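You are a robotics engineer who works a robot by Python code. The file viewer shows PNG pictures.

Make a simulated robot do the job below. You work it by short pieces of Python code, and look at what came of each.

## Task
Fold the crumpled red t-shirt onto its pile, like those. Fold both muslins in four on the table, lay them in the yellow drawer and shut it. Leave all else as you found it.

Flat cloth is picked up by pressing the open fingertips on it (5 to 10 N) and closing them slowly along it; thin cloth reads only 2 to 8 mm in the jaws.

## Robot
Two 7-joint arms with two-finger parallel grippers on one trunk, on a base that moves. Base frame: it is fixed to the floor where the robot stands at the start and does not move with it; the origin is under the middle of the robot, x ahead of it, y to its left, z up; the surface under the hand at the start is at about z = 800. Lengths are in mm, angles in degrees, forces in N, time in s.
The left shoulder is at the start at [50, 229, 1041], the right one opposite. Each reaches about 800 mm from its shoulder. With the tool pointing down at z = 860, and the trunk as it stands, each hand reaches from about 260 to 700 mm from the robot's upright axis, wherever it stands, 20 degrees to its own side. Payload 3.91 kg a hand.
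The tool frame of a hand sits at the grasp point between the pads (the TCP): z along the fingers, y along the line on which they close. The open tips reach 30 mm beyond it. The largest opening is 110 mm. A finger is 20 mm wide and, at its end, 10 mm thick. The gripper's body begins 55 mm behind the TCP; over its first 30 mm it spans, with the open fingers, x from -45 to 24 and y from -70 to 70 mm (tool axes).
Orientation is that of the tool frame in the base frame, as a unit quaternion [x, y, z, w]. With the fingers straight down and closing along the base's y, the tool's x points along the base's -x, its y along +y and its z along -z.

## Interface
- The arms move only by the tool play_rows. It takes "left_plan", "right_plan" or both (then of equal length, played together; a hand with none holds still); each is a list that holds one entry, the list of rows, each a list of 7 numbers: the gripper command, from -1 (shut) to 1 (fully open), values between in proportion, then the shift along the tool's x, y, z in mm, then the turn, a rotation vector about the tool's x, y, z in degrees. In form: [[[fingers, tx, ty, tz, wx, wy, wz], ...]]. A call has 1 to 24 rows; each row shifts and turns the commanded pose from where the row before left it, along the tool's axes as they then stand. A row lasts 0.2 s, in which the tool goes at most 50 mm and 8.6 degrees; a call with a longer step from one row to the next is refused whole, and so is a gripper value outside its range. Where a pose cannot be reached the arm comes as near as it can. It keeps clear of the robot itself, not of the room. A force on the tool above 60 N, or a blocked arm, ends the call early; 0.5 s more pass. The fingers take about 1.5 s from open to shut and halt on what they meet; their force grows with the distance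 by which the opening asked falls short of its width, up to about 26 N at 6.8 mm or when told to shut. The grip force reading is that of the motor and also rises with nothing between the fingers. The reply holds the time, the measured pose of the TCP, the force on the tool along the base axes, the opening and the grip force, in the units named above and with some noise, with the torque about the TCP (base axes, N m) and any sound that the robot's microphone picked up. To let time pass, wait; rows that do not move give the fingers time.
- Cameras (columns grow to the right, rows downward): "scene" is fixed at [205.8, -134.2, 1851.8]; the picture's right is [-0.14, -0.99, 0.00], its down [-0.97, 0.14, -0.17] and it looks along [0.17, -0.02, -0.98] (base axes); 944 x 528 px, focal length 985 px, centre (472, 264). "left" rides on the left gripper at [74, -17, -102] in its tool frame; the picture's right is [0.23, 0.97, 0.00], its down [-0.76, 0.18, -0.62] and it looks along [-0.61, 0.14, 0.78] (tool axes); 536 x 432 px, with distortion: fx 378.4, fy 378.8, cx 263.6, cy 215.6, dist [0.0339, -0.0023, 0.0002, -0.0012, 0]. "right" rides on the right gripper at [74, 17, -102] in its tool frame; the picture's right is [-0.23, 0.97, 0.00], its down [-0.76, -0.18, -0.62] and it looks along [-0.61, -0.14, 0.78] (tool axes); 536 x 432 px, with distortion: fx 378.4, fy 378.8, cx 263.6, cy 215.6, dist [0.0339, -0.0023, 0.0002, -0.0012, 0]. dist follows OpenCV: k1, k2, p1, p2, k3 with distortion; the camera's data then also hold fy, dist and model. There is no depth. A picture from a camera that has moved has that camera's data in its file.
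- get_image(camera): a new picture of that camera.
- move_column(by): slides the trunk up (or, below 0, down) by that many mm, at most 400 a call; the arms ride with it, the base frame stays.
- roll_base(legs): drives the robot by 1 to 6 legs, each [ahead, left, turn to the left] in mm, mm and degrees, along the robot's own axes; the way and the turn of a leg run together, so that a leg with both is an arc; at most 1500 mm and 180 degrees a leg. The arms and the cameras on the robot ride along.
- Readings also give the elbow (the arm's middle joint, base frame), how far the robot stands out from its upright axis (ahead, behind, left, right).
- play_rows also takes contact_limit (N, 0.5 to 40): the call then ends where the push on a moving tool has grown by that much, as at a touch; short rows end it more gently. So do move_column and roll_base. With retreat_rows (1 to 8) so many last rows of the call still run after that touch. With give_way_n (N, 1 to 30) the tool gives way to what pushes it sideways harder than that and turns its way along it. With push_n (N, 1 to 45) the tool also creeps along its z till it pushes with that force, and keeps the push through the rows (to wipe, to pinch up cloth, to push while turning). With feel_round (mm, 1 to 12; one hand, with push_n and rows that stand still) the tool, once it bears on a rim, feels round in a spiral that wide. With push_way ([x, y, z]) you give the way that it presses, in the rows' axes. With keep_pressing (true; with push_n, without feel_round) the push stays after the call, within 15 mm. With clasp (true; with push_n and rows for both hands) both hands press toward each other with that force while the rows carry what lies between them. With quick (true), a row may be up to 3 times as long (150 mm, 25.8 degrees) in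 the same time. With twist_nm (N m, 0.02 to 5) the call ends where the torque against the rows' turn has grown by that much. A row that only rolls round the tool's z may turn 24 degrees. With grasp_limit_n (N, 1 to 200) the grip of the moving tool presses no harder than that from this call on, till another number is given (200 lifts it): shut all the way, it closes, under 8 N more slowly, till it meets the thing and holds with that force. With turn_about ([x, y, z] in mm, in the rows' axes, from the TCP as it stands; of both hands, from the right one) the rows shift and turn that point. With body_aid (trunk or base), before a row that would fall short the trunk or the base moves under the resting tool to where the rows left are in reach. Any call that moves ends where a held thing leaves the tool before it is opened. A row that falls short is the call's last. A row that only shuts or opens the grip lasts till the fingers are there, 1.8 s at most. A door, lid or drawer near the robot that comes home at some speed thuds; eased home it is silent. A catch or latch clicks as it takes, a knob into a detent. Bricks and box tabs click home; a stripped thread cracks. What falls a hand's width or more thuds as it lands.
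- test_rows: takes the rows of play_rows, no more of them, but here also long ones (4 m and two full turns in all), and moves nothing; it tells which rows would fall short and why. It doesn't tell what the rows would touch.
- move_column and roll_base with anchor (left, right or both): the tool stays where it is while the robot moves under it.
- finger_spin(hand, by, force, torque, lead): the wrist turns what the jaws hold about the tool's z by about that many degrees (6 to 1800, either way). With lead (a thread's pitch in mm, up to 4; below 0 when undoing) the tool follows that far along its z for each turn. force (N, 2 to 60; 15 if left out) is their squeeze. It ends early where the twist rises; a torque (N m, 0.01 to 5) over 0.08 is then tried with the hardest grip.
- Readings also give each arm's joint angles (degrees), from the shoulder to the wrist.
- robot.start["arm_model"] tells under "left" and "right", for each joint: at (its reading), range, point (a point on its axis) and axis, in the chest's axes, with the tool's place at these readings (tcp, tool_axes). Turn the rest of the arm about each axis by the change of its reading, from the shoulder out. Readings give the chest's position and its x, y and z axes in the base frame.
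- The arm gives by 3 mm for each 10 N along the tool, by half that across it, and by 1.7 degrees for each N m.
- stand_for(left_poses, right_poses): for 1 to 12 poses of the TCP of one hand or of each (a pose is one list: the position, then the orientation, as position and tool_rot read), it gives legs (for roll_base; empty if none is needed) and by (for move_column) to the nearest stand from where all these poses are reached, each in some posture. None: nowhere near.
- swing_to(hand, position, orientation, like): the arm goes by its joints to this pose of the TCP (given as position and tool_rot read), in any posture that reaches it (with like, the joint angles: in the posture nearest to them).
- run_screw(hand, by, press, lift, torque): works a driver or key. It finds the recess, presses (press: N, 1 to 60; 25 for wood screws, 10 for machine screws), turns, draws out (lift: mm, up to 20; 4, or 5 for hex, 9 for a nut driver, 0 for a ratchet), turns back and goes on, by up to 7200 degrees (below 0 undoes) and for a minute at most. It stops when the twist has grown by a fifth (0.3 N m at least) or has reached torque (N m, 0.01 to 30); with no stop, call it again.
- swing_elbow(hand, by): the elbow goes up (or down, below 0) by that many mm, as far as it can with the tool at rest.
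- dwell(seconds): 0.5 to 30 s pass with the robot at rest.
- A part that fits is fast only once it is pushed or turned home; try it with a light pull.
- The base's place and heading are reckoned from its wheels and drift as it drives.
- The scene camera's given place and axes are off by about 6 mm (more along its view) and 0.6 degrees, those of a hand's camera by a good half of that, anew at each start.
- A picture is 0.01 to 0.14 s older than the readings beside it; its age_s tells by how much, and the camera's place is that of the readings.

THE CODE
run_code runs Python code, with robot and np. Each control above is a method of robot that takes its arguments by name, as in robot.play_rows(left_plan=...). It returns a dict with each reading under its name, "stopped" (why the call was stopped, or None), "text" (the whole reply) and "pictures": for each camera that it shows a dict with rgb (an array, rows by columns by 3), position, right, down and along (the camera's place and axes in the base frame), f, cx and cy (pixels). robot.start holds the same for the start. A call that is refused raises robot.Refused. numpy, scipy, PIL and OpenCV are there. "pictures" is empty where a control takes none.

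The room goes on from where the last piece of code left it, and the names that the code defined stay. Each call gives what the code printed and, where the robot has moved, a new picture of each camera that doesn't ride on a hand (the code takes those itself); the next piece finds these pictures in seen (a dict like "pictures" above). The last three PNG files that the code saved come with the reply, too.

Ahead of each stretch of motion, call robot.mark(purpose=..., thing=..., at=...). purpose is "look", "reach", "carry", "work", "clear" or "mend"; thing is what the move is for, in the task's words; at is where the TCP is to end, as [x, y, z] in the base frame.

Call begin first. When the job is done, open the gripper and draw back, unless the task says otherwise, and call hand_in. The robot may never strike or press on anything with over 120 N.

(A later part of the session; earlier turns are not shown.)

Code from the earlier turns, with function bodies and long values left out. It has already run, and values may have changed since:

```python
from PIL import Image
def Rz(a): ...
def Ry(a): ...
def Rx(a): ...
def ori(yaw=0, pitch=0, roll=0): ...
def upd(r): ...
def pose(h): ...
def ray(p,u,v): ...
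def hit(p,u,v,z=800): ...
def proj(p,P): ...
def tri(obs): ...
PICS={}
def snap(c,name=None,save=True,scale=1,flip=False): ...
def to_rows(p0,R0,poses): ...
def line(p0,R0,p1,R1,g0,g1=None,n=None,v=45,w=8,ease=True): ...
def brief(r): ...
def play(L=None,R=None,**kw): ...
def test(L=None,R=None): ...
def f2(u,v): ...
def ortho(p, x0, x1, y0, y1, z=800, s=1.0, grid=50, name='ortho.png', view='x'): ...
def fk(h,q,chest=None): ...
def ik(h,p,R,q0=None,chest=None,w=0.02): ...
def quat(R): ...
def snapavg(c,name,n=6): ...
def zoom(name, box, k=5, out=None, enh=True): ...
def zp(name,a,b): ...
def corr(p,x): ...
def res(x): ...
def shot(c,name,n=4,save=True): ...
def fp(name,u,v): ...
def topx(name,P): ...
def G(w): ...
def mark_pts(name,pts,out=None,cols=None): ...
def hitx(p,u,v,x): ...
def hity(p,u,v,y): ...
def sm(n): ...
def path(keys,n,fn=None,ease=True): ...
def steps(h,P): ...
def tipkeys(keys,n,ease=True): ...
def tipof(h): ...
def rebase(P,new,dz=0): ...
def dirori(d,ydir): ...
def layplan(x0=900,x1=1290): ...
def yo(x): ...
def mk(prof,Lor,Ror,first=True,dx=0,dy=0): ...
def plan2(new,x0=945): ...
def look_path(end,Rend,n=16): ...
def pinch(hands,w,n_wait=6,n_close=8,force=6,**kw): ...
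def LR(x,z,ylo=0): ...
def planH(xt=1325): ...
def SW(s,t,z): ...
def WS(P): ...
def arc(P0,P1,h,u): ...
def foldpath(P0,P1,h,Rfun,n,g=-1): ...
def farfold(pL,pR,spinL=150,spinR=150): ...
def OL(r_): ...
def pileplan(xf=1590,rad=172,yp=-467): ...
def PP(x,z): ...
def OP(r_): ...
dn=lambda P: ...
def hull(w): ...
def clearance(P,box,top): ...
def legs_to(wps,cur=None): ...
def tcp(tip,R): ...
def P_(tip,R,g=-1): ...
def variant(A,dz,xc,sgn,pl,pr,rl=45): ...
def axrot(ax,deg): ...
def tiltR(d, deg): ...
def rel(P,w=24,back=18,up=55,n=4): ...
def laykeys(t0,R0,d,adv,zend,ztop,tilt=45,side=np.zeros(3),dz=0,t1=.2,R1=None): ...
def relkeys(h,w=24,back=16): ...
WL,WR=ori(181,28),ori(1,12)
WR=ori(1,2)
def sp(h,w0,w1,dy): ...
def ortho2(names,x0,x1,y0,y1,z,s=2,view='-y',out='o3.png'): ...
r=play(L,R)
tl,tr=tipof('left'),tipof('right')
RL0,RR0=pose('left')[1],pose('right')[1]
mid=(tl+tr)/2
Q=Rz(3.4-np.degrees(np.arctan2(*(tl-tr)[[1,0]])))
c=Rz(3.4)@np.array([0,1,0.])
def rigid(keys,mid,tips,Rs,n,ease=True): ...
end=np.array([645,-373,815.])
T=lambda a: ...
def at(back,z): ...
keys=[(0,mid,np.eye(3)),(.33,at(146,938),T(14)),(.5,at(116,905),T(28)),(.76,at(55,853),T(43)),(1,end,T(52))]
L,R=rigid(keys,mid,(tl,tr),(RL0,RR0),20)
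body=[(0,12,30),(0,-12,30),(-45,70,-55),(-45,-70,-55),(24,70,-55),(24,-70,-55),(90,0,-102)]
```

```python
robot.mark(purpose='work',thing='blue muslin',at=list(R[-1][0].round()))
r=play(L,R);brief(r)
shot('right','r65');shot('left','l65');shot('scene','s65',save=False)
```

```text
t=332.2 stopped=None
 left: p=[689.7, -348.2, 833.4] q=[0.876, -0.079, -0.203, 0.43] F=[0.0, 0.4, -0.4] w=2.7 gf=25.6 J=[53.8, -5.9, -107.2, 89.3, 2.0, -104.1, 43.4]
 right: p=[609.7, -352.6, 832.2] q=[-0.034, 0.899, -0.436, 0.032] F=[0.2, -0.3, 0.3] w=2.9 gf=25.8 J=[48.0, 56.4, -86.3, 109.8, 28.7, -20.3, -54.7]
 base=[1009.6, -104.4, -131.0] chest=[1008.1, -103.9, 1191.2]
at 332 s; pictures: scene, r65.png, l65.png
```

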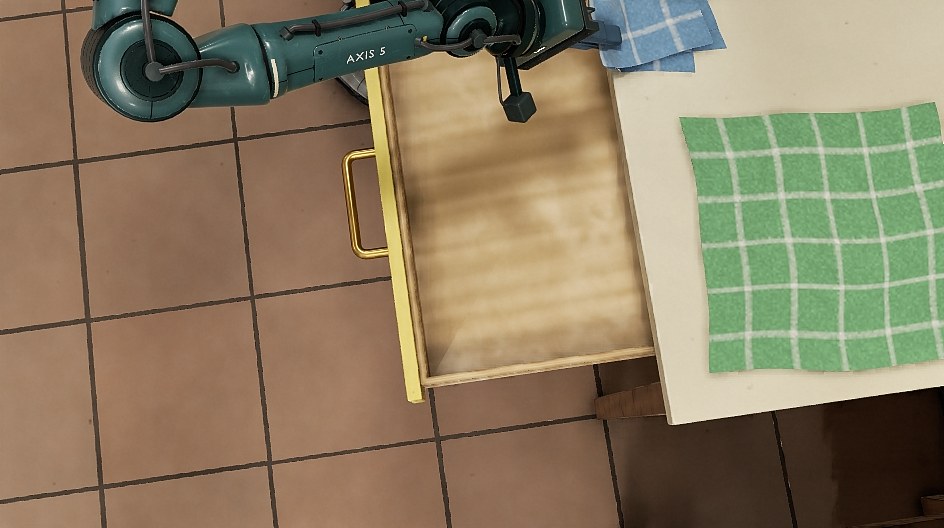

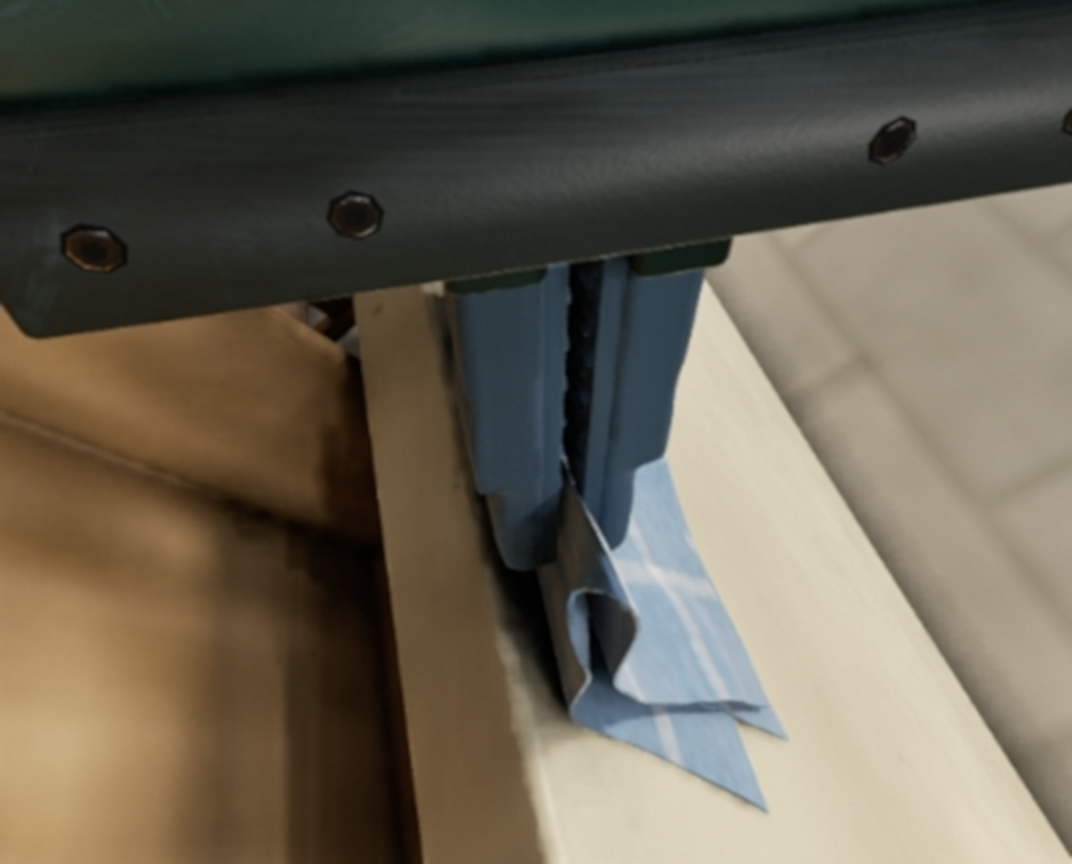

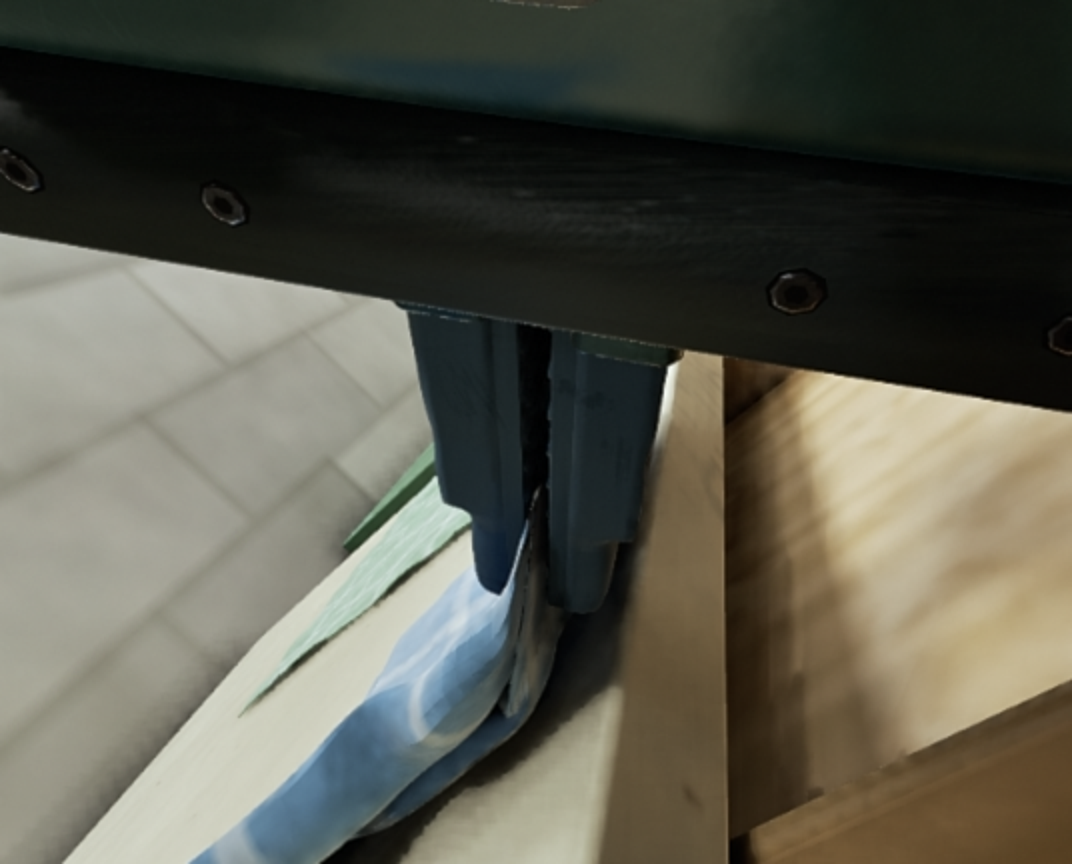

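```python
print(tri([fp('r54',881,483),fp('l65',345,547)]))
for nm in ('look1','r1','l1','r2','l2','right0','left0'):
    p=PICS[nm];print(nm,np.round(p['position']),np.round(p['along'],2))
# scene->odometry now
a0,b0=np.array([520.5,-412.8]),np.array([497.5,-697.4])
print(hit(*fp('l64',766,523),801),hit(*fp('l64',347,433),801),hit(*fp('l64',759,378),801),hit(*fp('l64',801,374),799),hit(*fp('l64',205,282),799))
for u,v in[(670,424),(680,117),(935,102),(709,372),(694,72),(725,47),(713,41)]: print(u,v,hit(PICS['s65'],u,v,800).round())
# drawer bottom: far-side seam
print('seam',[hitx(*fp('r65',u,v),700).round() for u,v in[(10,418),(240,497),(380,545)]])
print('seam',[hitx(*fp('l64',u,v),255).round() for u,v in[(870,525),(1060,555),(840,447),(1060,482)]])
print('scene',[hitx(PICS['s51'],u,v,690).round() for u,v in[(388,38),(500,22),(378,10)]])
```

```text
(array([  -49.7, -1106.1,   778.2]), [np.float64(4.321100024437362), np.float64(4.321100024437382)])
look1 [ 416.   48. 1337.] [ 0.7 -0.5 -0.5]
r1 [ 782. -309. 1048.] [-0.1 -0.6 -0.8]
l1 [1178. -463. 1337.] [-0.5 -0.7 -0.5]
r2 [ 979. -399. 1188.] [ 0.1 -0.5 -0.8]
l2 [1264. -453. 1320.] [ 0.1 -0.3 -0.9]
right0 [ 239. -338. 1048.] [ 0.6 -0.1 -0.8]
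left0 [ 401.  -27. 1051.] [ 0.6  0.1 -0.8]
[ 519.8 -434.8  801. ] [ 515.4 -714.   801. ] [ 234.2 -430.4  801. ] [ 191.5 -388.   799. ] [  236.4 -1014.7   799. ]
670 424 [ 190. -343.  800.]
680 117 [ 521. -413.  800.]
935 102 [ 498. -698.  800.]
709 372 [ 238. -393.  800.]
694 72 [ 570. -438.  800.]
725 47 [ 595. -478.  800.]
713 41 [ 604. -466.  800.]
seam [array([ 700., -313.,  687.]), array([ 700., -381.,  694.]), array([ 700., -438.,  700.])]
seam [array([ 255., -301.,  682.]), array([ 255., -140.,  691.]), array([ 255., -347.,  755.]), array([ 255., -164.,  761.])]
scene [array([ 690., -101.,  728.]), array([ 690., -237.,  731.]), array([690., -96., 809.])]
at 332 s; pictures: none, as the robot has not moved
```

```python
for z in(740,760,780):
    print(z,[hit(*fp('r54',u,v),z).round()[:2].tolist() for u,v in[(881,483),(1072,690),(1072,620),(1015,590)]],[hit(*fp('l65',u,v),z).round()[:2].tolist() for u,v in[(345,545),(430,462)]])
print('floor l64',[hit(*fp('l64',u,v),0).round()[:2].tolist() for u,v in[(330,298),(390,305),(720,358),(810,378),(900,395),(945,402)]])
ims=[]
for nm in('l1','l64','l55','r54'):
    ims.append(np.array(Image.fromarray(PICS[nm]['rgb']).rotate(180).resize((804,648),Image.BICUBIC)))
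Image.fromarray(np.vstack([np.hstack(ims[:2]),np.hstack(ims[2:])])).save('z.png')
```

```text
740 [[-365.0, -1368.0], [-419.0, -893.0], [-1833.0, -1685.0], [-973.0, -1381.0]] [[-579.0, -1609.0], [-697.0, -1345.0]]
760 [[-179.0, -1214.0], [-226.0, -808.0], [-1436.0, -1486.0], [-700.0, -1226.0]] [[-342.0, -1382.0], [-440.0, -1163.0]]
780 [[6.0, -1061.0], [-33.0, -723.0], [-1040.0, -1287.0], [-427.0, -1071.0]] [[-105.0, -1155.0], [-183.0, -982.0]]
floor l64 [[-2368.0, -2223.0], [-2427.0, -1939.0], [-2501.0, -346.0], [-2431.0, 48.0], [-2408.0, 420.0], [-2418.0, 603.0]]
at 332 s; pictures: z.png
```

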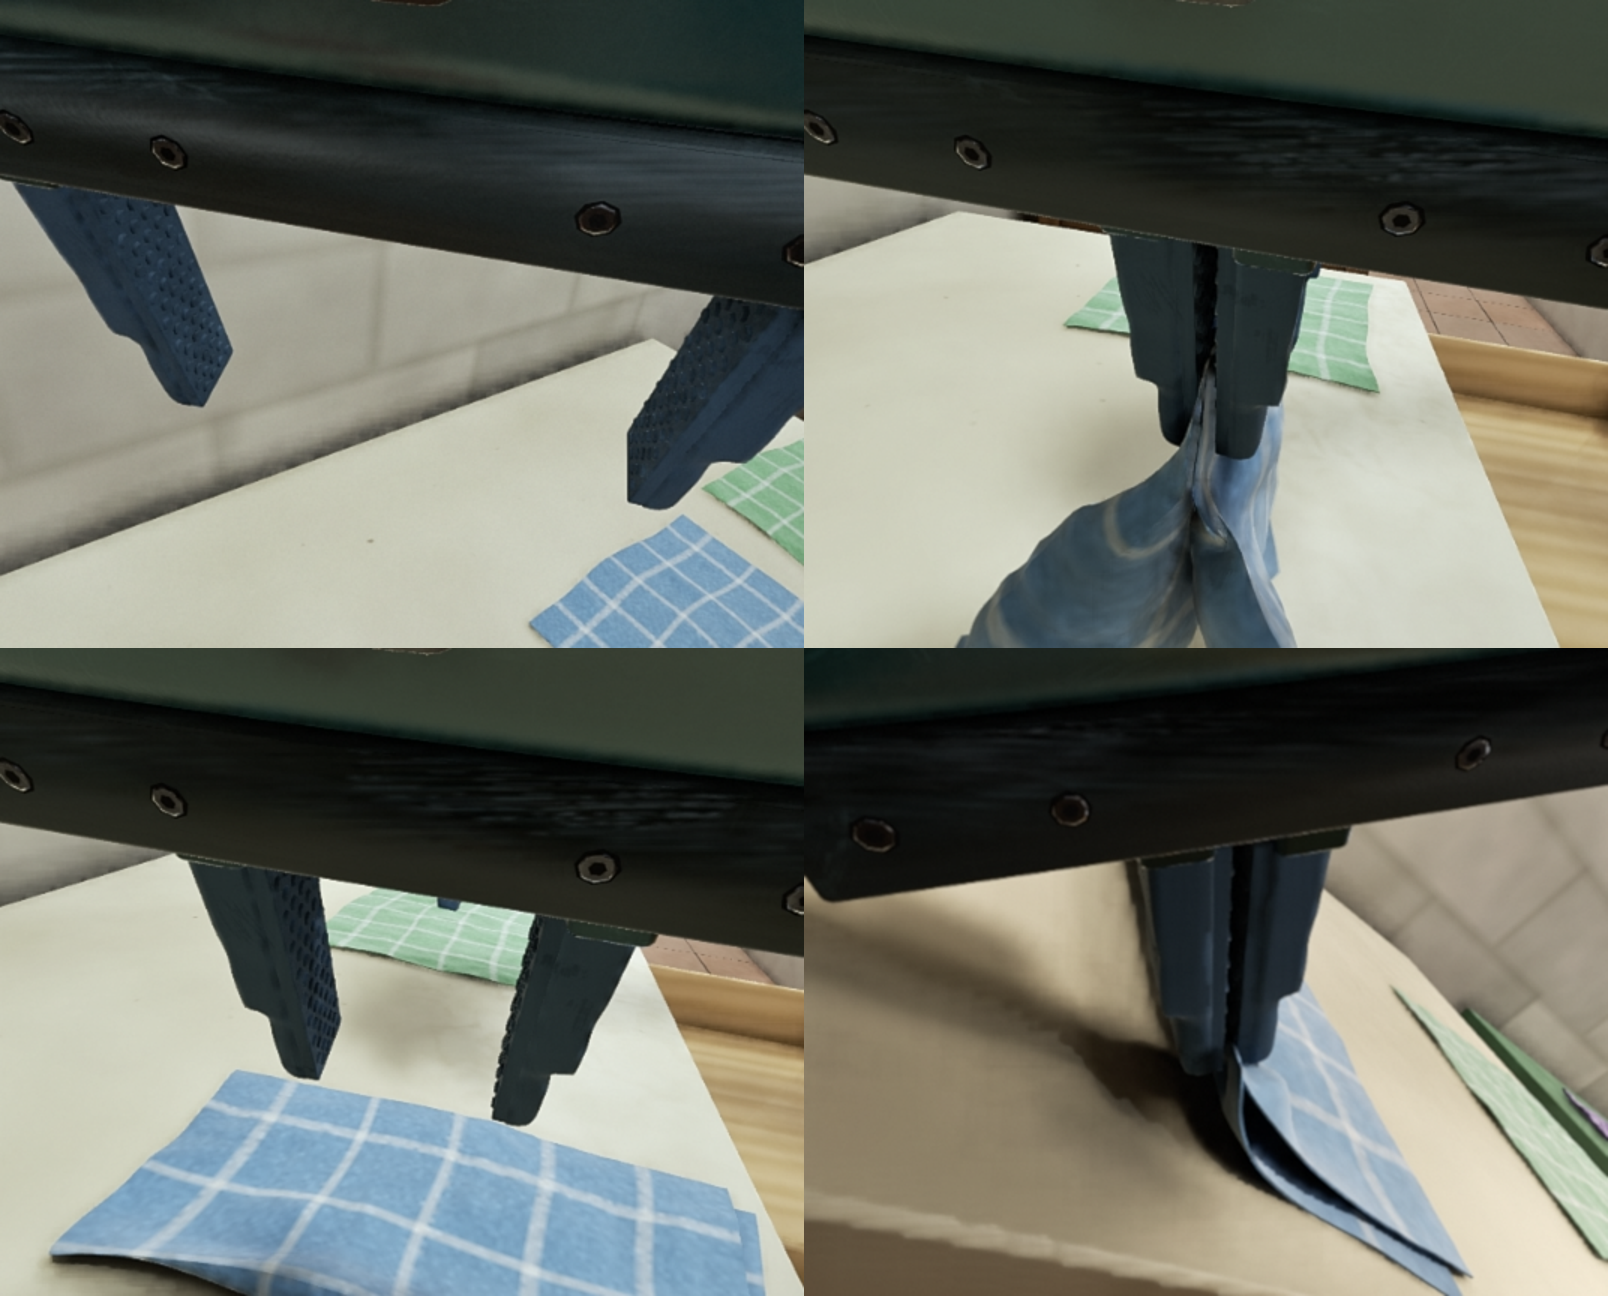

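```python
def relkeys2(h,w=24,back=42):
    p,Rr=pose(h);t=tipof(h)
    return [(p,Rr,G(w*.7))],[(0,t,Rr,G(w*.7)),(.2,t-back*Rr[:,2],Rr,G(w))]
l0,Lk=relkeys2('left');r0,Rk=relkeys2('right')
Lk+=[(.5,[740,-335,930],tiltR(-c,30)@ori(181,28),G(34)),(1,[802,-374,1020],ori(181,22),G(46))]
Rk+=[(.5,[570,-335,925],tiltR(-c,30)@ori(1,2),G(34)),(1,[512,-387,1000],ori(0,0),G(46))]
L=l0+tipkeys(Lk,15);R=r0+tipkeys(Rk,15)
t=test(L,R);print(t,steps('left',L),steps('right',R))
if 'every row' in t and max(steps('right',R)[1],steps('left',L)[1])<8.6:
    robot.mark(purpose='clear',thing='blue muslin',at=list(R[-1][0].round()))
    r=play(L,R);brief(r)
    shot('right','r66');shot('left','l66');shot('scene','s66',save=False)
```

```text
every row is in reach (np.float64(30.4), np.float64(5.5)) (np.float64(28.8), np.float64(5.4))
t=336.7 stopped=None
 left: p=[812.2, -373.9, 1047.9] q=[0.981, 0.008, -0.192, 0.001] F=[0.1, 0.5, -0.3] w=46.8 gf=0.1 J=[73.4, 28.7, -67.1, 133.3, 71.6, -96.7, 49.2]
 right: p=[511.7, -386.5, 1030.1] q=[0.0, 1.0, 0.0, 0.003] F=[0.3, -0.2, 0.0] w=45.6 gf=0.0 J=[94.5, 34.9, -91.7, 80.4, 93.7, -91.4, -85.5]
 base=[1009.6, -104.4, -131.0] chest=[1008.1, -103.9, 1191.3]
at 337 s; pictures: scene, r66.png, l66.png
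```

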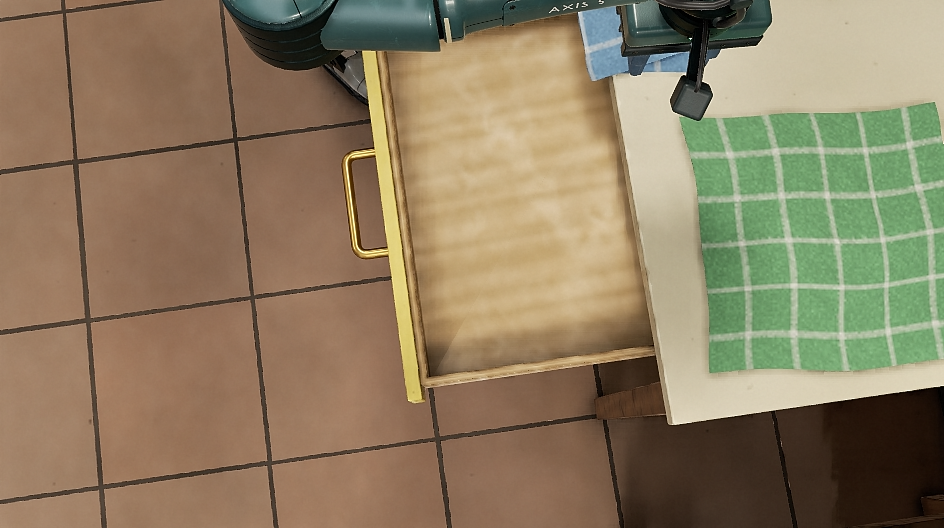

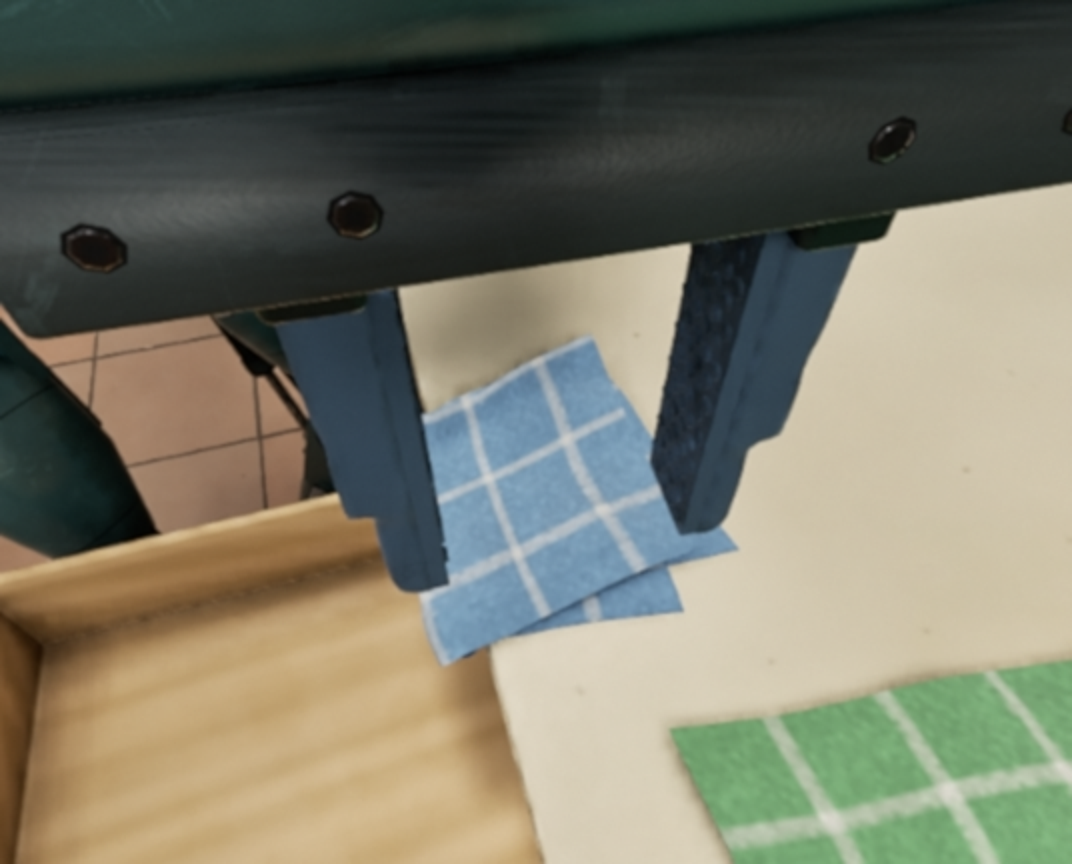

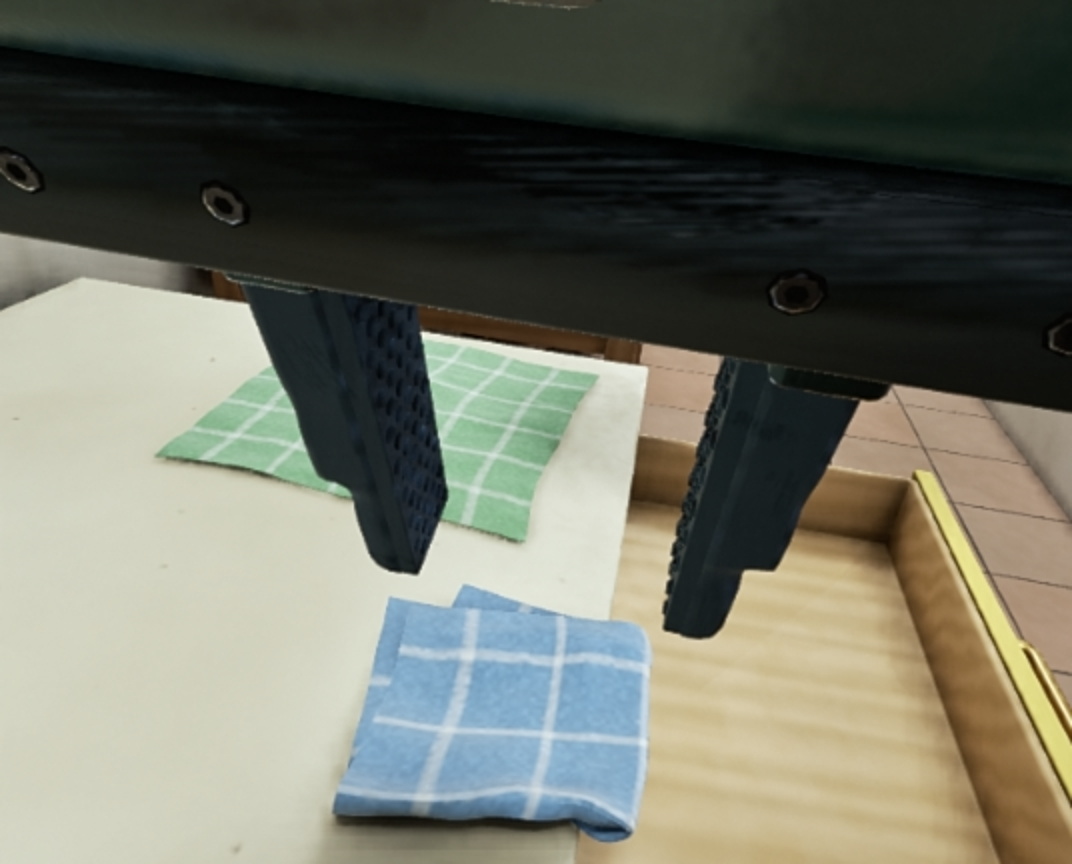

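```python
ortho2(['r66','l66'],520,780,-540,-280,806,2.6)
for a,b in [((682,611),(464,586)),((738,548),(389,598)),((590,338),(335,810)),((672,729),(526,541)),((600,510),(467,657)),((567,440),(452,730)),((516,550),(559,661)),((490,478),(547,736))]:
    q=tri([fp('r66',*a),fp('l66',*b)]);print(a,b,q[0].round(),round(q[1][0],1))
print('green tbl',[hitx(*fp('l66',640,352),x).round().tolist() for x in(-50,-150,-300)],[hitx(*fp('l66',213,285),x).round().tolist() for x in(-50,-150,-300)])
print('drawer corner',tri([fp('l66',888,543),(PICS['l55'],*fp('l55',1071,528)[1:])]) if 0 else '')
for u,v in[(888,543),(632,500),(916,482),(918,472)]: print([hit(*fp('l66',u,v),z).round().tolist() for z in(680,700,760,775)])
for u,v in[(42,645),(0,598),(330,572)]: print([hit(*fp('r66',u,v),z).round().tolist() for z in(680,700,760,775)])
for u,v in[(428,377),(388,38),(423,386),(374,10)]: print('scene',[hit(PICS['s51'],u,v,z).round().tolist() for z in(680,700,760,775)])
```

```text
(682, 611) (464, 586) [ 571. -463.  796.] 2.7
(738, 548) (389, 598) [ 596. -501.  797.] 2.6
(590, 338) (335, 810) [ 739. -463.  816.] 2.2
(672, 729) (526, 541) [ 520. -438.  801.] 4.1
(600, 510) (467, 657) [ 631. -440.  802.] 1.6
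(567, 440) (452, 730) [ 678. -433.  803.] 2.7
(516, 550) (559, 661) [ 618. -393.  802.] 2.5
(490, 478) (547, 736) [ 665. -388.  800.] 2.5
green tbl [[-50.0, -411.0, 709.0], [-150.0, -416.0, 667.0], [-300.0, -425.0, 604.0]] [[-50.0, -1058.0, 695.0], [-150.0, -1130.0, 651.0], [-300.0, -1239.0, 586.0]]
drawer corner 
[[248.0, -124.0, 680.0], [279.0, -135.0, 700.0], [371.0, -167.0, 760.0], [394.0, -175.0, 775.0]]
[[266.0, -377.0, 680.0], [296.0, -376.0, 700.0], [386.0, -373.0, 760.0], [408.0, -372.0, 775.0]]
[[113.0, -74.0, 680.0], [150.0, -87.0, 700.0], [261.0, -126.0, 760.0], [289.0, -136.0, 775.0]]
[[88.0, -67.0, 680.0], [126.0, -80.0, 700.0], [241.0, -120.0, 760.0], [269.0, -130.0, 775.0]]
[[689.0, -108.0, 680.0], [678.0, -120.0, 700.0], [644.0, -154.0, 760.0], [635.0, -163.0, 775.0]]
[[729.0, -77.0, 680.0], [716.0, -90.0, 700.0], [676.0, -129.0, 760.0], [667.0, -138.0, 775.0]]
[[699.0, -282.0, 680.0], [687.0, -286.0, 700.0], [652.0, -297.0, 760.0], [643.0, -300.0, 775.0]]
scene [[283.0, -93.0, 680.0], [282.0, -93.0, 700.0], [278.0, -95.0, 760.0], [277.0, -96.0, 775.0]]
scene [[711.0, -100.0, 680.0], [702.0, -100.0, 700.0], [676.0, -102.0, 760.0], [670.0, -102.0, 775.0]]
scene [[273.0, -85.0, 680.0], [272.0, -86.0, 700.0], [269.0, -89.0, 760.0], [268.0, -89.0, 775.0]]
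scene [[750.0, -87.0, 680.0], [741.0, -88.0, 700.0], [713.0, -90.0, 760.0], [706.0, -91.0, 775.0]]
at 337 s; pictures: o3.png
```

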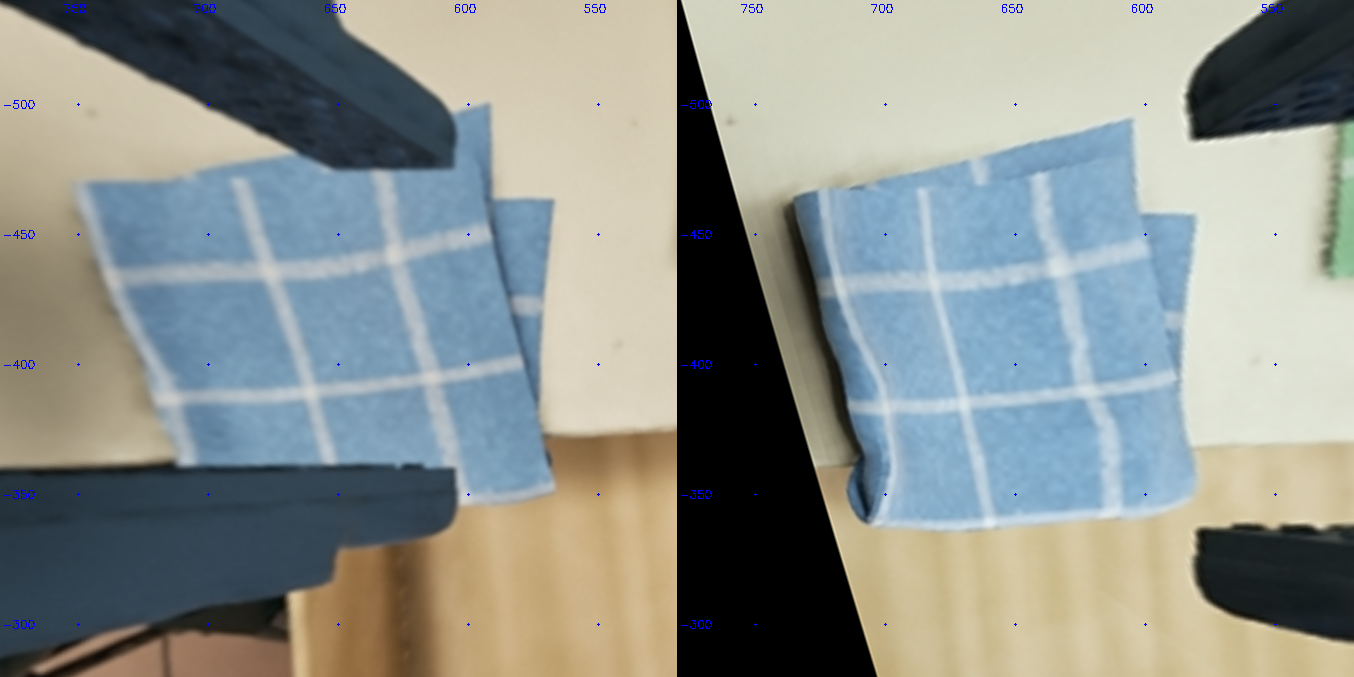

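```python
def s2o(x,y,hd=None,z=None):
    p=Rz(3.3)@np.array([x-521,y+413,0.])+[521,-438,0]
    return (p[0],p[1],hd+3.3) if hd is not None else np.array([p[0],p[1],z])
B=s2o(30,-110,-44)
cg=Rz(3.3-4.5)@np.array([0,1,0.]);dg=Rz(3.3-4.5)@np.array([1,0,0.]);y0=-1.2
for pl,pr in((15,-10),(20,-15)):
  VL,VR=ori(y0-90,pl),ori(y0+90,pr)
  WL,WR=ori(y0+180,2),ori(y0,28)
  for xc in(290,330):
    L=[P_(s2o(380,-425,z=900),VL),P_(s2o(380,-425,z=802),VL),P_(s2o(380,-425,z=940),VL),P_(s2o(xc+145,-385,z=938),tiltR(dg,9)@VL),P_(s2o(xc+10,-385,z=816),tiltR(dg,45)@VL),P_(s2o(xc-15,-385,z=870),tiltR(dg,40)@VL),
       P_(s2o(xc+110,-500,z=900),ori(y0-130,2)),P_(s2o(xc+100,-500,z=803),WL),P_(s2o(xc+100,-500,z=945),WL),P_(s2o(430,-490,z=938),tiltR(-c,14)@WL),P_(s2o(430,-345,z=815),tiltR(-c,52)@WL),P_(s2o(430,-310,z=845),tiltR(-c,52)@WL)]
    R=[P_(s2o(358,-666,z=900),VR),P_(s2o(358,-666,z=802),VR),P_(s2o(358,-666,z=940),VR),P_(s2o(xc+125,-625,z=938),tiltR(dg,9)@VR),P_(s2o(xc-10,-625,z=816),tiltR(dg,45)@VR),P_(s2o(xc-35,-625,z=870),tiltR(dg,40)@VR),
       P_(s2o(xc,-500,z=900),ori(y0+40,25)),P_(s2o(xc+28,-495,z=806),WR),P_(s2o(xc+28,-495,z=948),WR),P_(s2o(358,-490,z=938),tiltR(-c,14)@WR),P_(s2o(358,-345,z=815),tiltR(-c,52)@WR),P_(s2o(358,-310,z=845),tiltR(-c,52)@WR)]
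    print(pl,pr,xc,test(rebase(L,B),rebase(R,B))[:420])
W=[s2o(1000,60,-128),s2o(50,50,-48),B];print(legs_to(W))
```

```text
15 -10 290 every row is in reach
15 -10 330 every row is in reach
20 -15 290 every row is in reach
20 -15 330 every row is in reach
[[-108.19575404103311, -131.74635212656673, 6.299999999999997], [-25.154745235377085, -1031.5456169267425, 80.0], [101.22175533265819, -125.55763175470878, 4.0]]
at 337 s; pictures: scene
```

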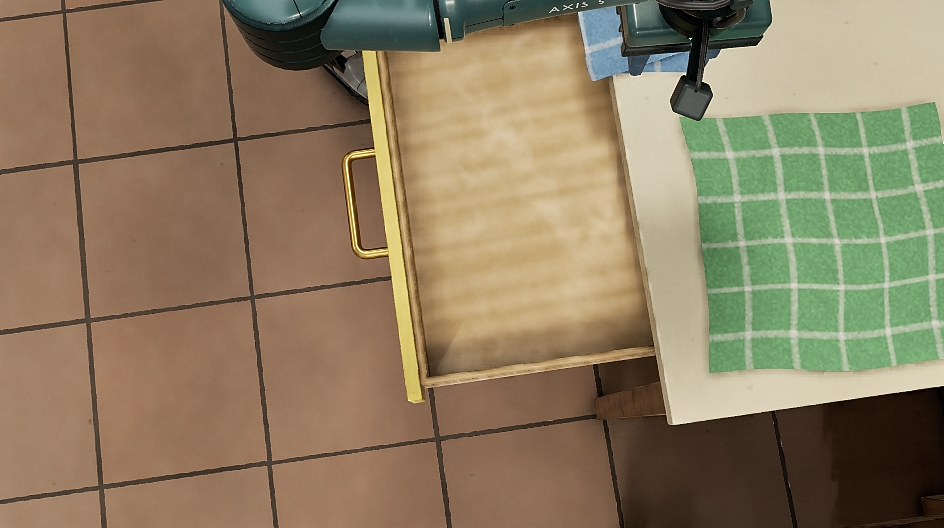

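```python
robot.mark(purpose='reach',thing='green muslin',at=[290,-660,1030])
r=upd(robot.roll_base(legs=legs_to(W[:2])));brief(r)
shot('right','r67');shot('left','l67');shot('scene','s67',save=False)
```

```text
t=347.1 stopped=None
 left: p=[319.3, -212.7, 1048.2] q=[0.712, 0.676, -0.139, 0.133] F=[-0.6, 0.1, -0.3] w=46.8 gf=0.0 J=[73.5, 28.7, -67.0, 133.4, 71.6, -96.7, 49.2]
 right: p=[311.7, -513.5, 1030.1] q=[-0.683, 0.73, 0.001, 0.002] F=[0.1, 0.1, 0.2] w=45.6 gf=0.1 J=[94.4, 35.0, -91.7, 80.5, 93.7, -91.4, -85.5]
 base=[62.6, -0.3, -44.9] chest=[63.1, 0.5, 1190.9]
at 347 s; pictures: scene, r67.png, l67.png
```

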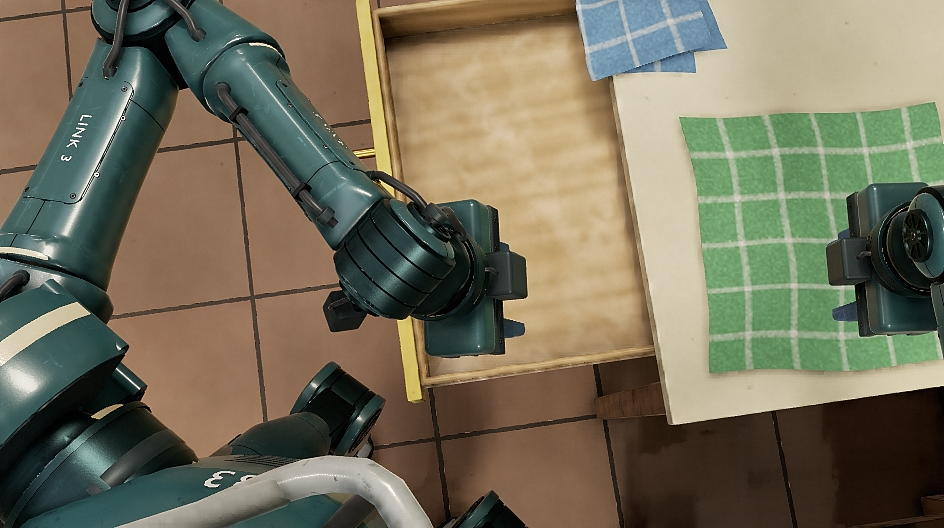

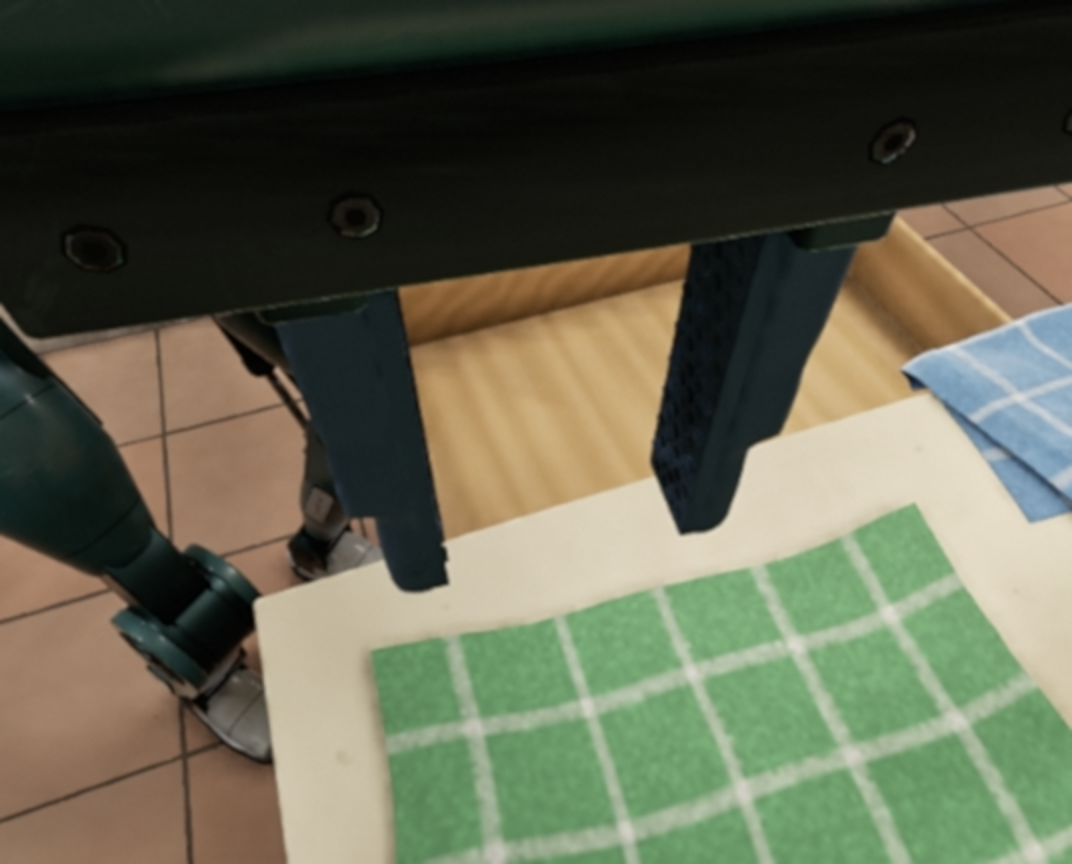

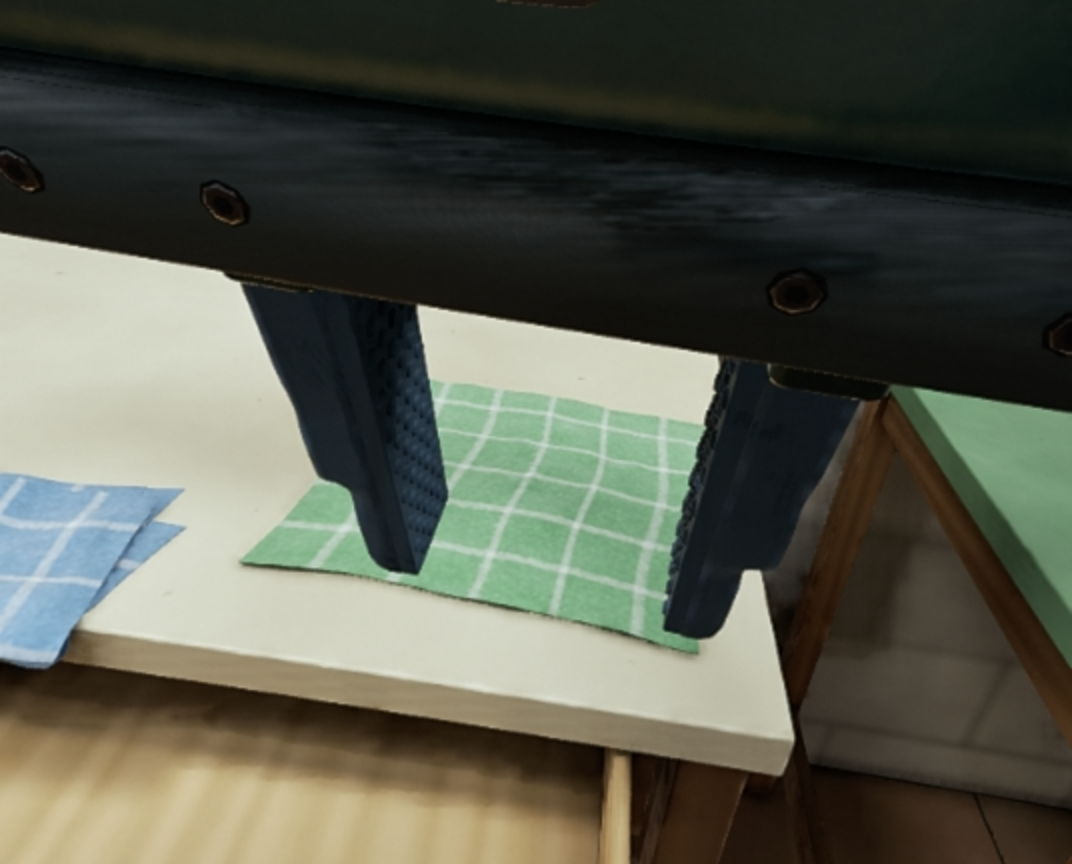

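```python
for nm,pts in(('r67',[(256,602),(372,651),(916,503),(1031,521)]),('l67',[(795,738),(697,654),(241,563),(186,526),(182,489)])):
    print(nm,[hit(*fp(nm,u,v),800).round()[:2].tolist() for u,v in pts])
for z in(760,780,800):print('green top',z,[hit(*fp('l67',u,v),z).round()[:2].tolist() for u,v in[(900,390),(1072,640)]])
print('green leg floor',hit(*fp('l67',815,860),0).round(), 'wall floor',[hit(*fp('l67',u,v),0).round().tolist() for u,v in[(815,765),(1070,805)]])
for z in(300,400,500,600):
    print(z,'r67 knee',hit(*fp('r67',195,625),z).round(),'scene L',hit(PICS['s67'],350,400,z).round(),'scene R',hit(PICS['s67'],490,510,z).round(),'start',hit(robot.start['pictures']['scene'],487,432,z).round(),hit(robot.start['pictures']['scene'],280,452,z).round())
print('foot',hit(*fp('r67',268,760),30).round(),hit(*fp('r67',380,560),30).round())
```

```text
r67 [[204.0, -398.0], [252.0, -438.0], [533.0, -440.0], [582.0, -466.0]]
l67 [[197.0, -390.0], [246.0, -435.0], [524.0, -441.0], [574.0, -465.0], [599.0, -502.0]]
green top 760 [[-1.0, -957.0], [-21.0, -559.0]]
green top 780 [[17.0, -909.0], [-2.0, -534.0]]
green top 800 [[34.0, -861.0], [16.0, -509.0]]
green leg floor [ -89. -883.    0.] wall floor [[-115.0, -1058.0, 0.0], [-538.0, -1086.0, 0.0]]
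300 r67 knee [  10. -116.  300.] scene L [290.  46. 300.] scene R [  93. -146.  300.] start [ 211. -158.  300.] [226. 163. 300.]
400 r67 knee [  43. -173.  400.] scene L [284.  35. 400.] scene R [ 101. -145.  400.] start [ 210. -157.  400.] [225. 144. 400.]
500 r67 knee [  77. -230.  500.] scene L [279.  23. 500.] scene R [ 108. -144.  500.] start [ 210. -155.  500.] [223. 125. 500.]
600 r67 knee [ 110. -287.  600.] scene L [273.  11. 600.] scene R [ 115. -144.  600.] start [ 210. -154.  600.] [222. 106. 600.]
foot [  13. -195.   30.] [209.  67.  30.]
at 347 s; pictures: none, as the robot has not moved
```

```python
def s2o(x,y,hd=None,z=None):
    p=Rz(3.9)@np.array([x-521,y+413,0.])+[528,-440,0]
    return (p[0],p[1],hd+3.9) if hd is not None else np.array([p[0],p[1],z])
c=Rz(3.9)@np.array([0,1,0.]);y0=3.9-4.5;dg=Rz(y0)@np.array([1,0,0.])
for B in(s2o(40,-55,-48.8),s2o(40,-40,-48.8)):
  for pl,pr,xc in((15,-22,300),(15,-22,340)):
    VL,VR=ori(y0-90,pl),ori(y0+90,pr)
    WL,WR=ori(y0+180,2),ori(y0,28)
    L=[P_(s2o(380,-425,z=900),VL),P_(s2o(380,-425,z=802),VL),P_(s2o(380,-425,z=940),VL),P_(s2o(xc+145,-380,z=938),tiltR(dg,9)@VL),P_(s2o(xc+10,-380,z=816),tiltR(dg,45)@VL),P_(s2o(xc-15,-380,z=870),tiltR(dg,40)@VL),
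       P_(s2o(xc+110,-495,z=900),ori(y0-130,2)),P_(s2o(xc+100,-495,z=803),WL),P_(s2o(xc+100,-495,z=945),WL),P_(s2o(430,-490,z=938),tiltR(-c,14)@WL),P_(s2o(430,-345,z=815),tiltR(-c,52)@WL),P_(s2o(430,-310,z=845),tiltR(-c,52)@WL)]
    R=[P_(s2o(358,-666,z=900),VR),P_(s2o(358,-666,z=802),VR),P_(s2o(358,-666,z=940),VR),P_(s2o(xc+125,-620,z=938),tiltR(dg,9)@VR),P_(s2o(xc-10,-620,z=816),tiltR(dg,45)@VR),P_(s2o(xc-35,-620,z=870),tiltR(dg,40)@VR),
       P_(s2o(xc,-495,z=900),ori(y0+40,25)),P_(s2o(xc+28,-490,z=806),WR),P_(s2o(xc+28,-490,z=948),WR),P_(s2o(358,-490,z=938),tiltR(-c,14)@WR),P_(s2o(358,-345,z=815),tiltR(-c,52)@WR),P_(s2o(358,-310,z=845),tiltR(-c,52)@WR)]
    print(np.round(B),xc,test(rebase(L,B),rebase(R,B))[:420])
```

```text
[  24. -116.  -45.] 300 every row is in reach
[  24. -116.  -45.] 340 left hand would fall short: row 8 (row 8: the arm is stretched; short by 6.0 mm and 3.0 degrees; another posture of the arm reaches the last pose; with body_aid the robot looks for a place from which the rows are in reach)
right hand would fall short: row 4 (row 4: the arm is stretched; short by 8.0 mm and 1.0 degrees; another posture of the arm reaches the last pose; with body_aid the robot looks for a place from wh
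[  23. -101.  -45.] 300 left hand would fall short: row 8 (row 8: the arm is stretched; short by 6.0 mm and 3.0 degrees; another posture of the arm reaches the last pose; with body_aid the robot looks for a place from which the rows are in reach)
[  23. -101.  -45.] 340 left hand would fall short: row 8, 9 (row 8: the arm is stretched; short by 60.0 mm and 31.0 degrees; another posture of the arm reaches the last pose; with body_aid the robot looks for a place from which the rows are in reach)
right hand would fall short: row 4 (row 4: the arm is stretched; short by 28.0 mm and 2.0 degrees; another posture of the arm reaches the last pose; with body_aid the robot looks for a place f
at 347 s; pictures: scene
```

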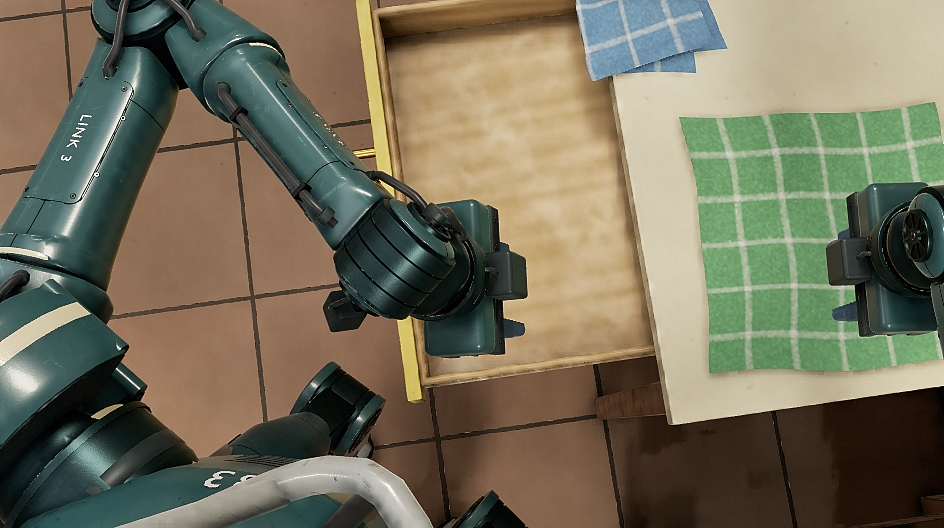

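```python
r=upd(robot.roll_base(legs=legs_to([(24,-119,-44.9)])));brief(r);print(r['text'][-260:])
shot('right','r68');shot('left','l68');shot('scene','s68',save=False)
```

```text
t=352.8 stopped=None
 left: p=[280.8, -331.2, 1048.3] q=[0.712, 0.675, -0.139, 0.132] F=[-0.5, 0.2, -0.2] w=46.8 gf=0.1 J=[73.5, 28.7, -67.0, 133.4, 71.6, -96.7, 49.2]
 right: p=[272.6, -631.7, 1030.2] q=[-0.683, 0.731, 0.001, 0.001] F=[0.2, 0.0, 0.3] w=45.6 gf=0.0 J=[94.4, 35.0, -91.7, 80.5, 93.7, -91.4, -85.5]
 base=[26.6, -115.8, -45.0] chest=[24.9, -117.5, 1191.1]
N
trunk travel left (down, up): [-411.0, 92.0]
robot x, y, heading: [26.6, -115.8, -45.0]
stands out: [600.0, 300.0, 430.0, 450.0]
chest position: [24.9, -117.5, 1191.1]
chest axes: [[0.7084, -0.7058, 0.0005], [0.7058, 0.7084, -0.0002], [-0.0002, 0.0005, 1.0]]
at 353 s; pictures: scene, r68.png, l68.png
```

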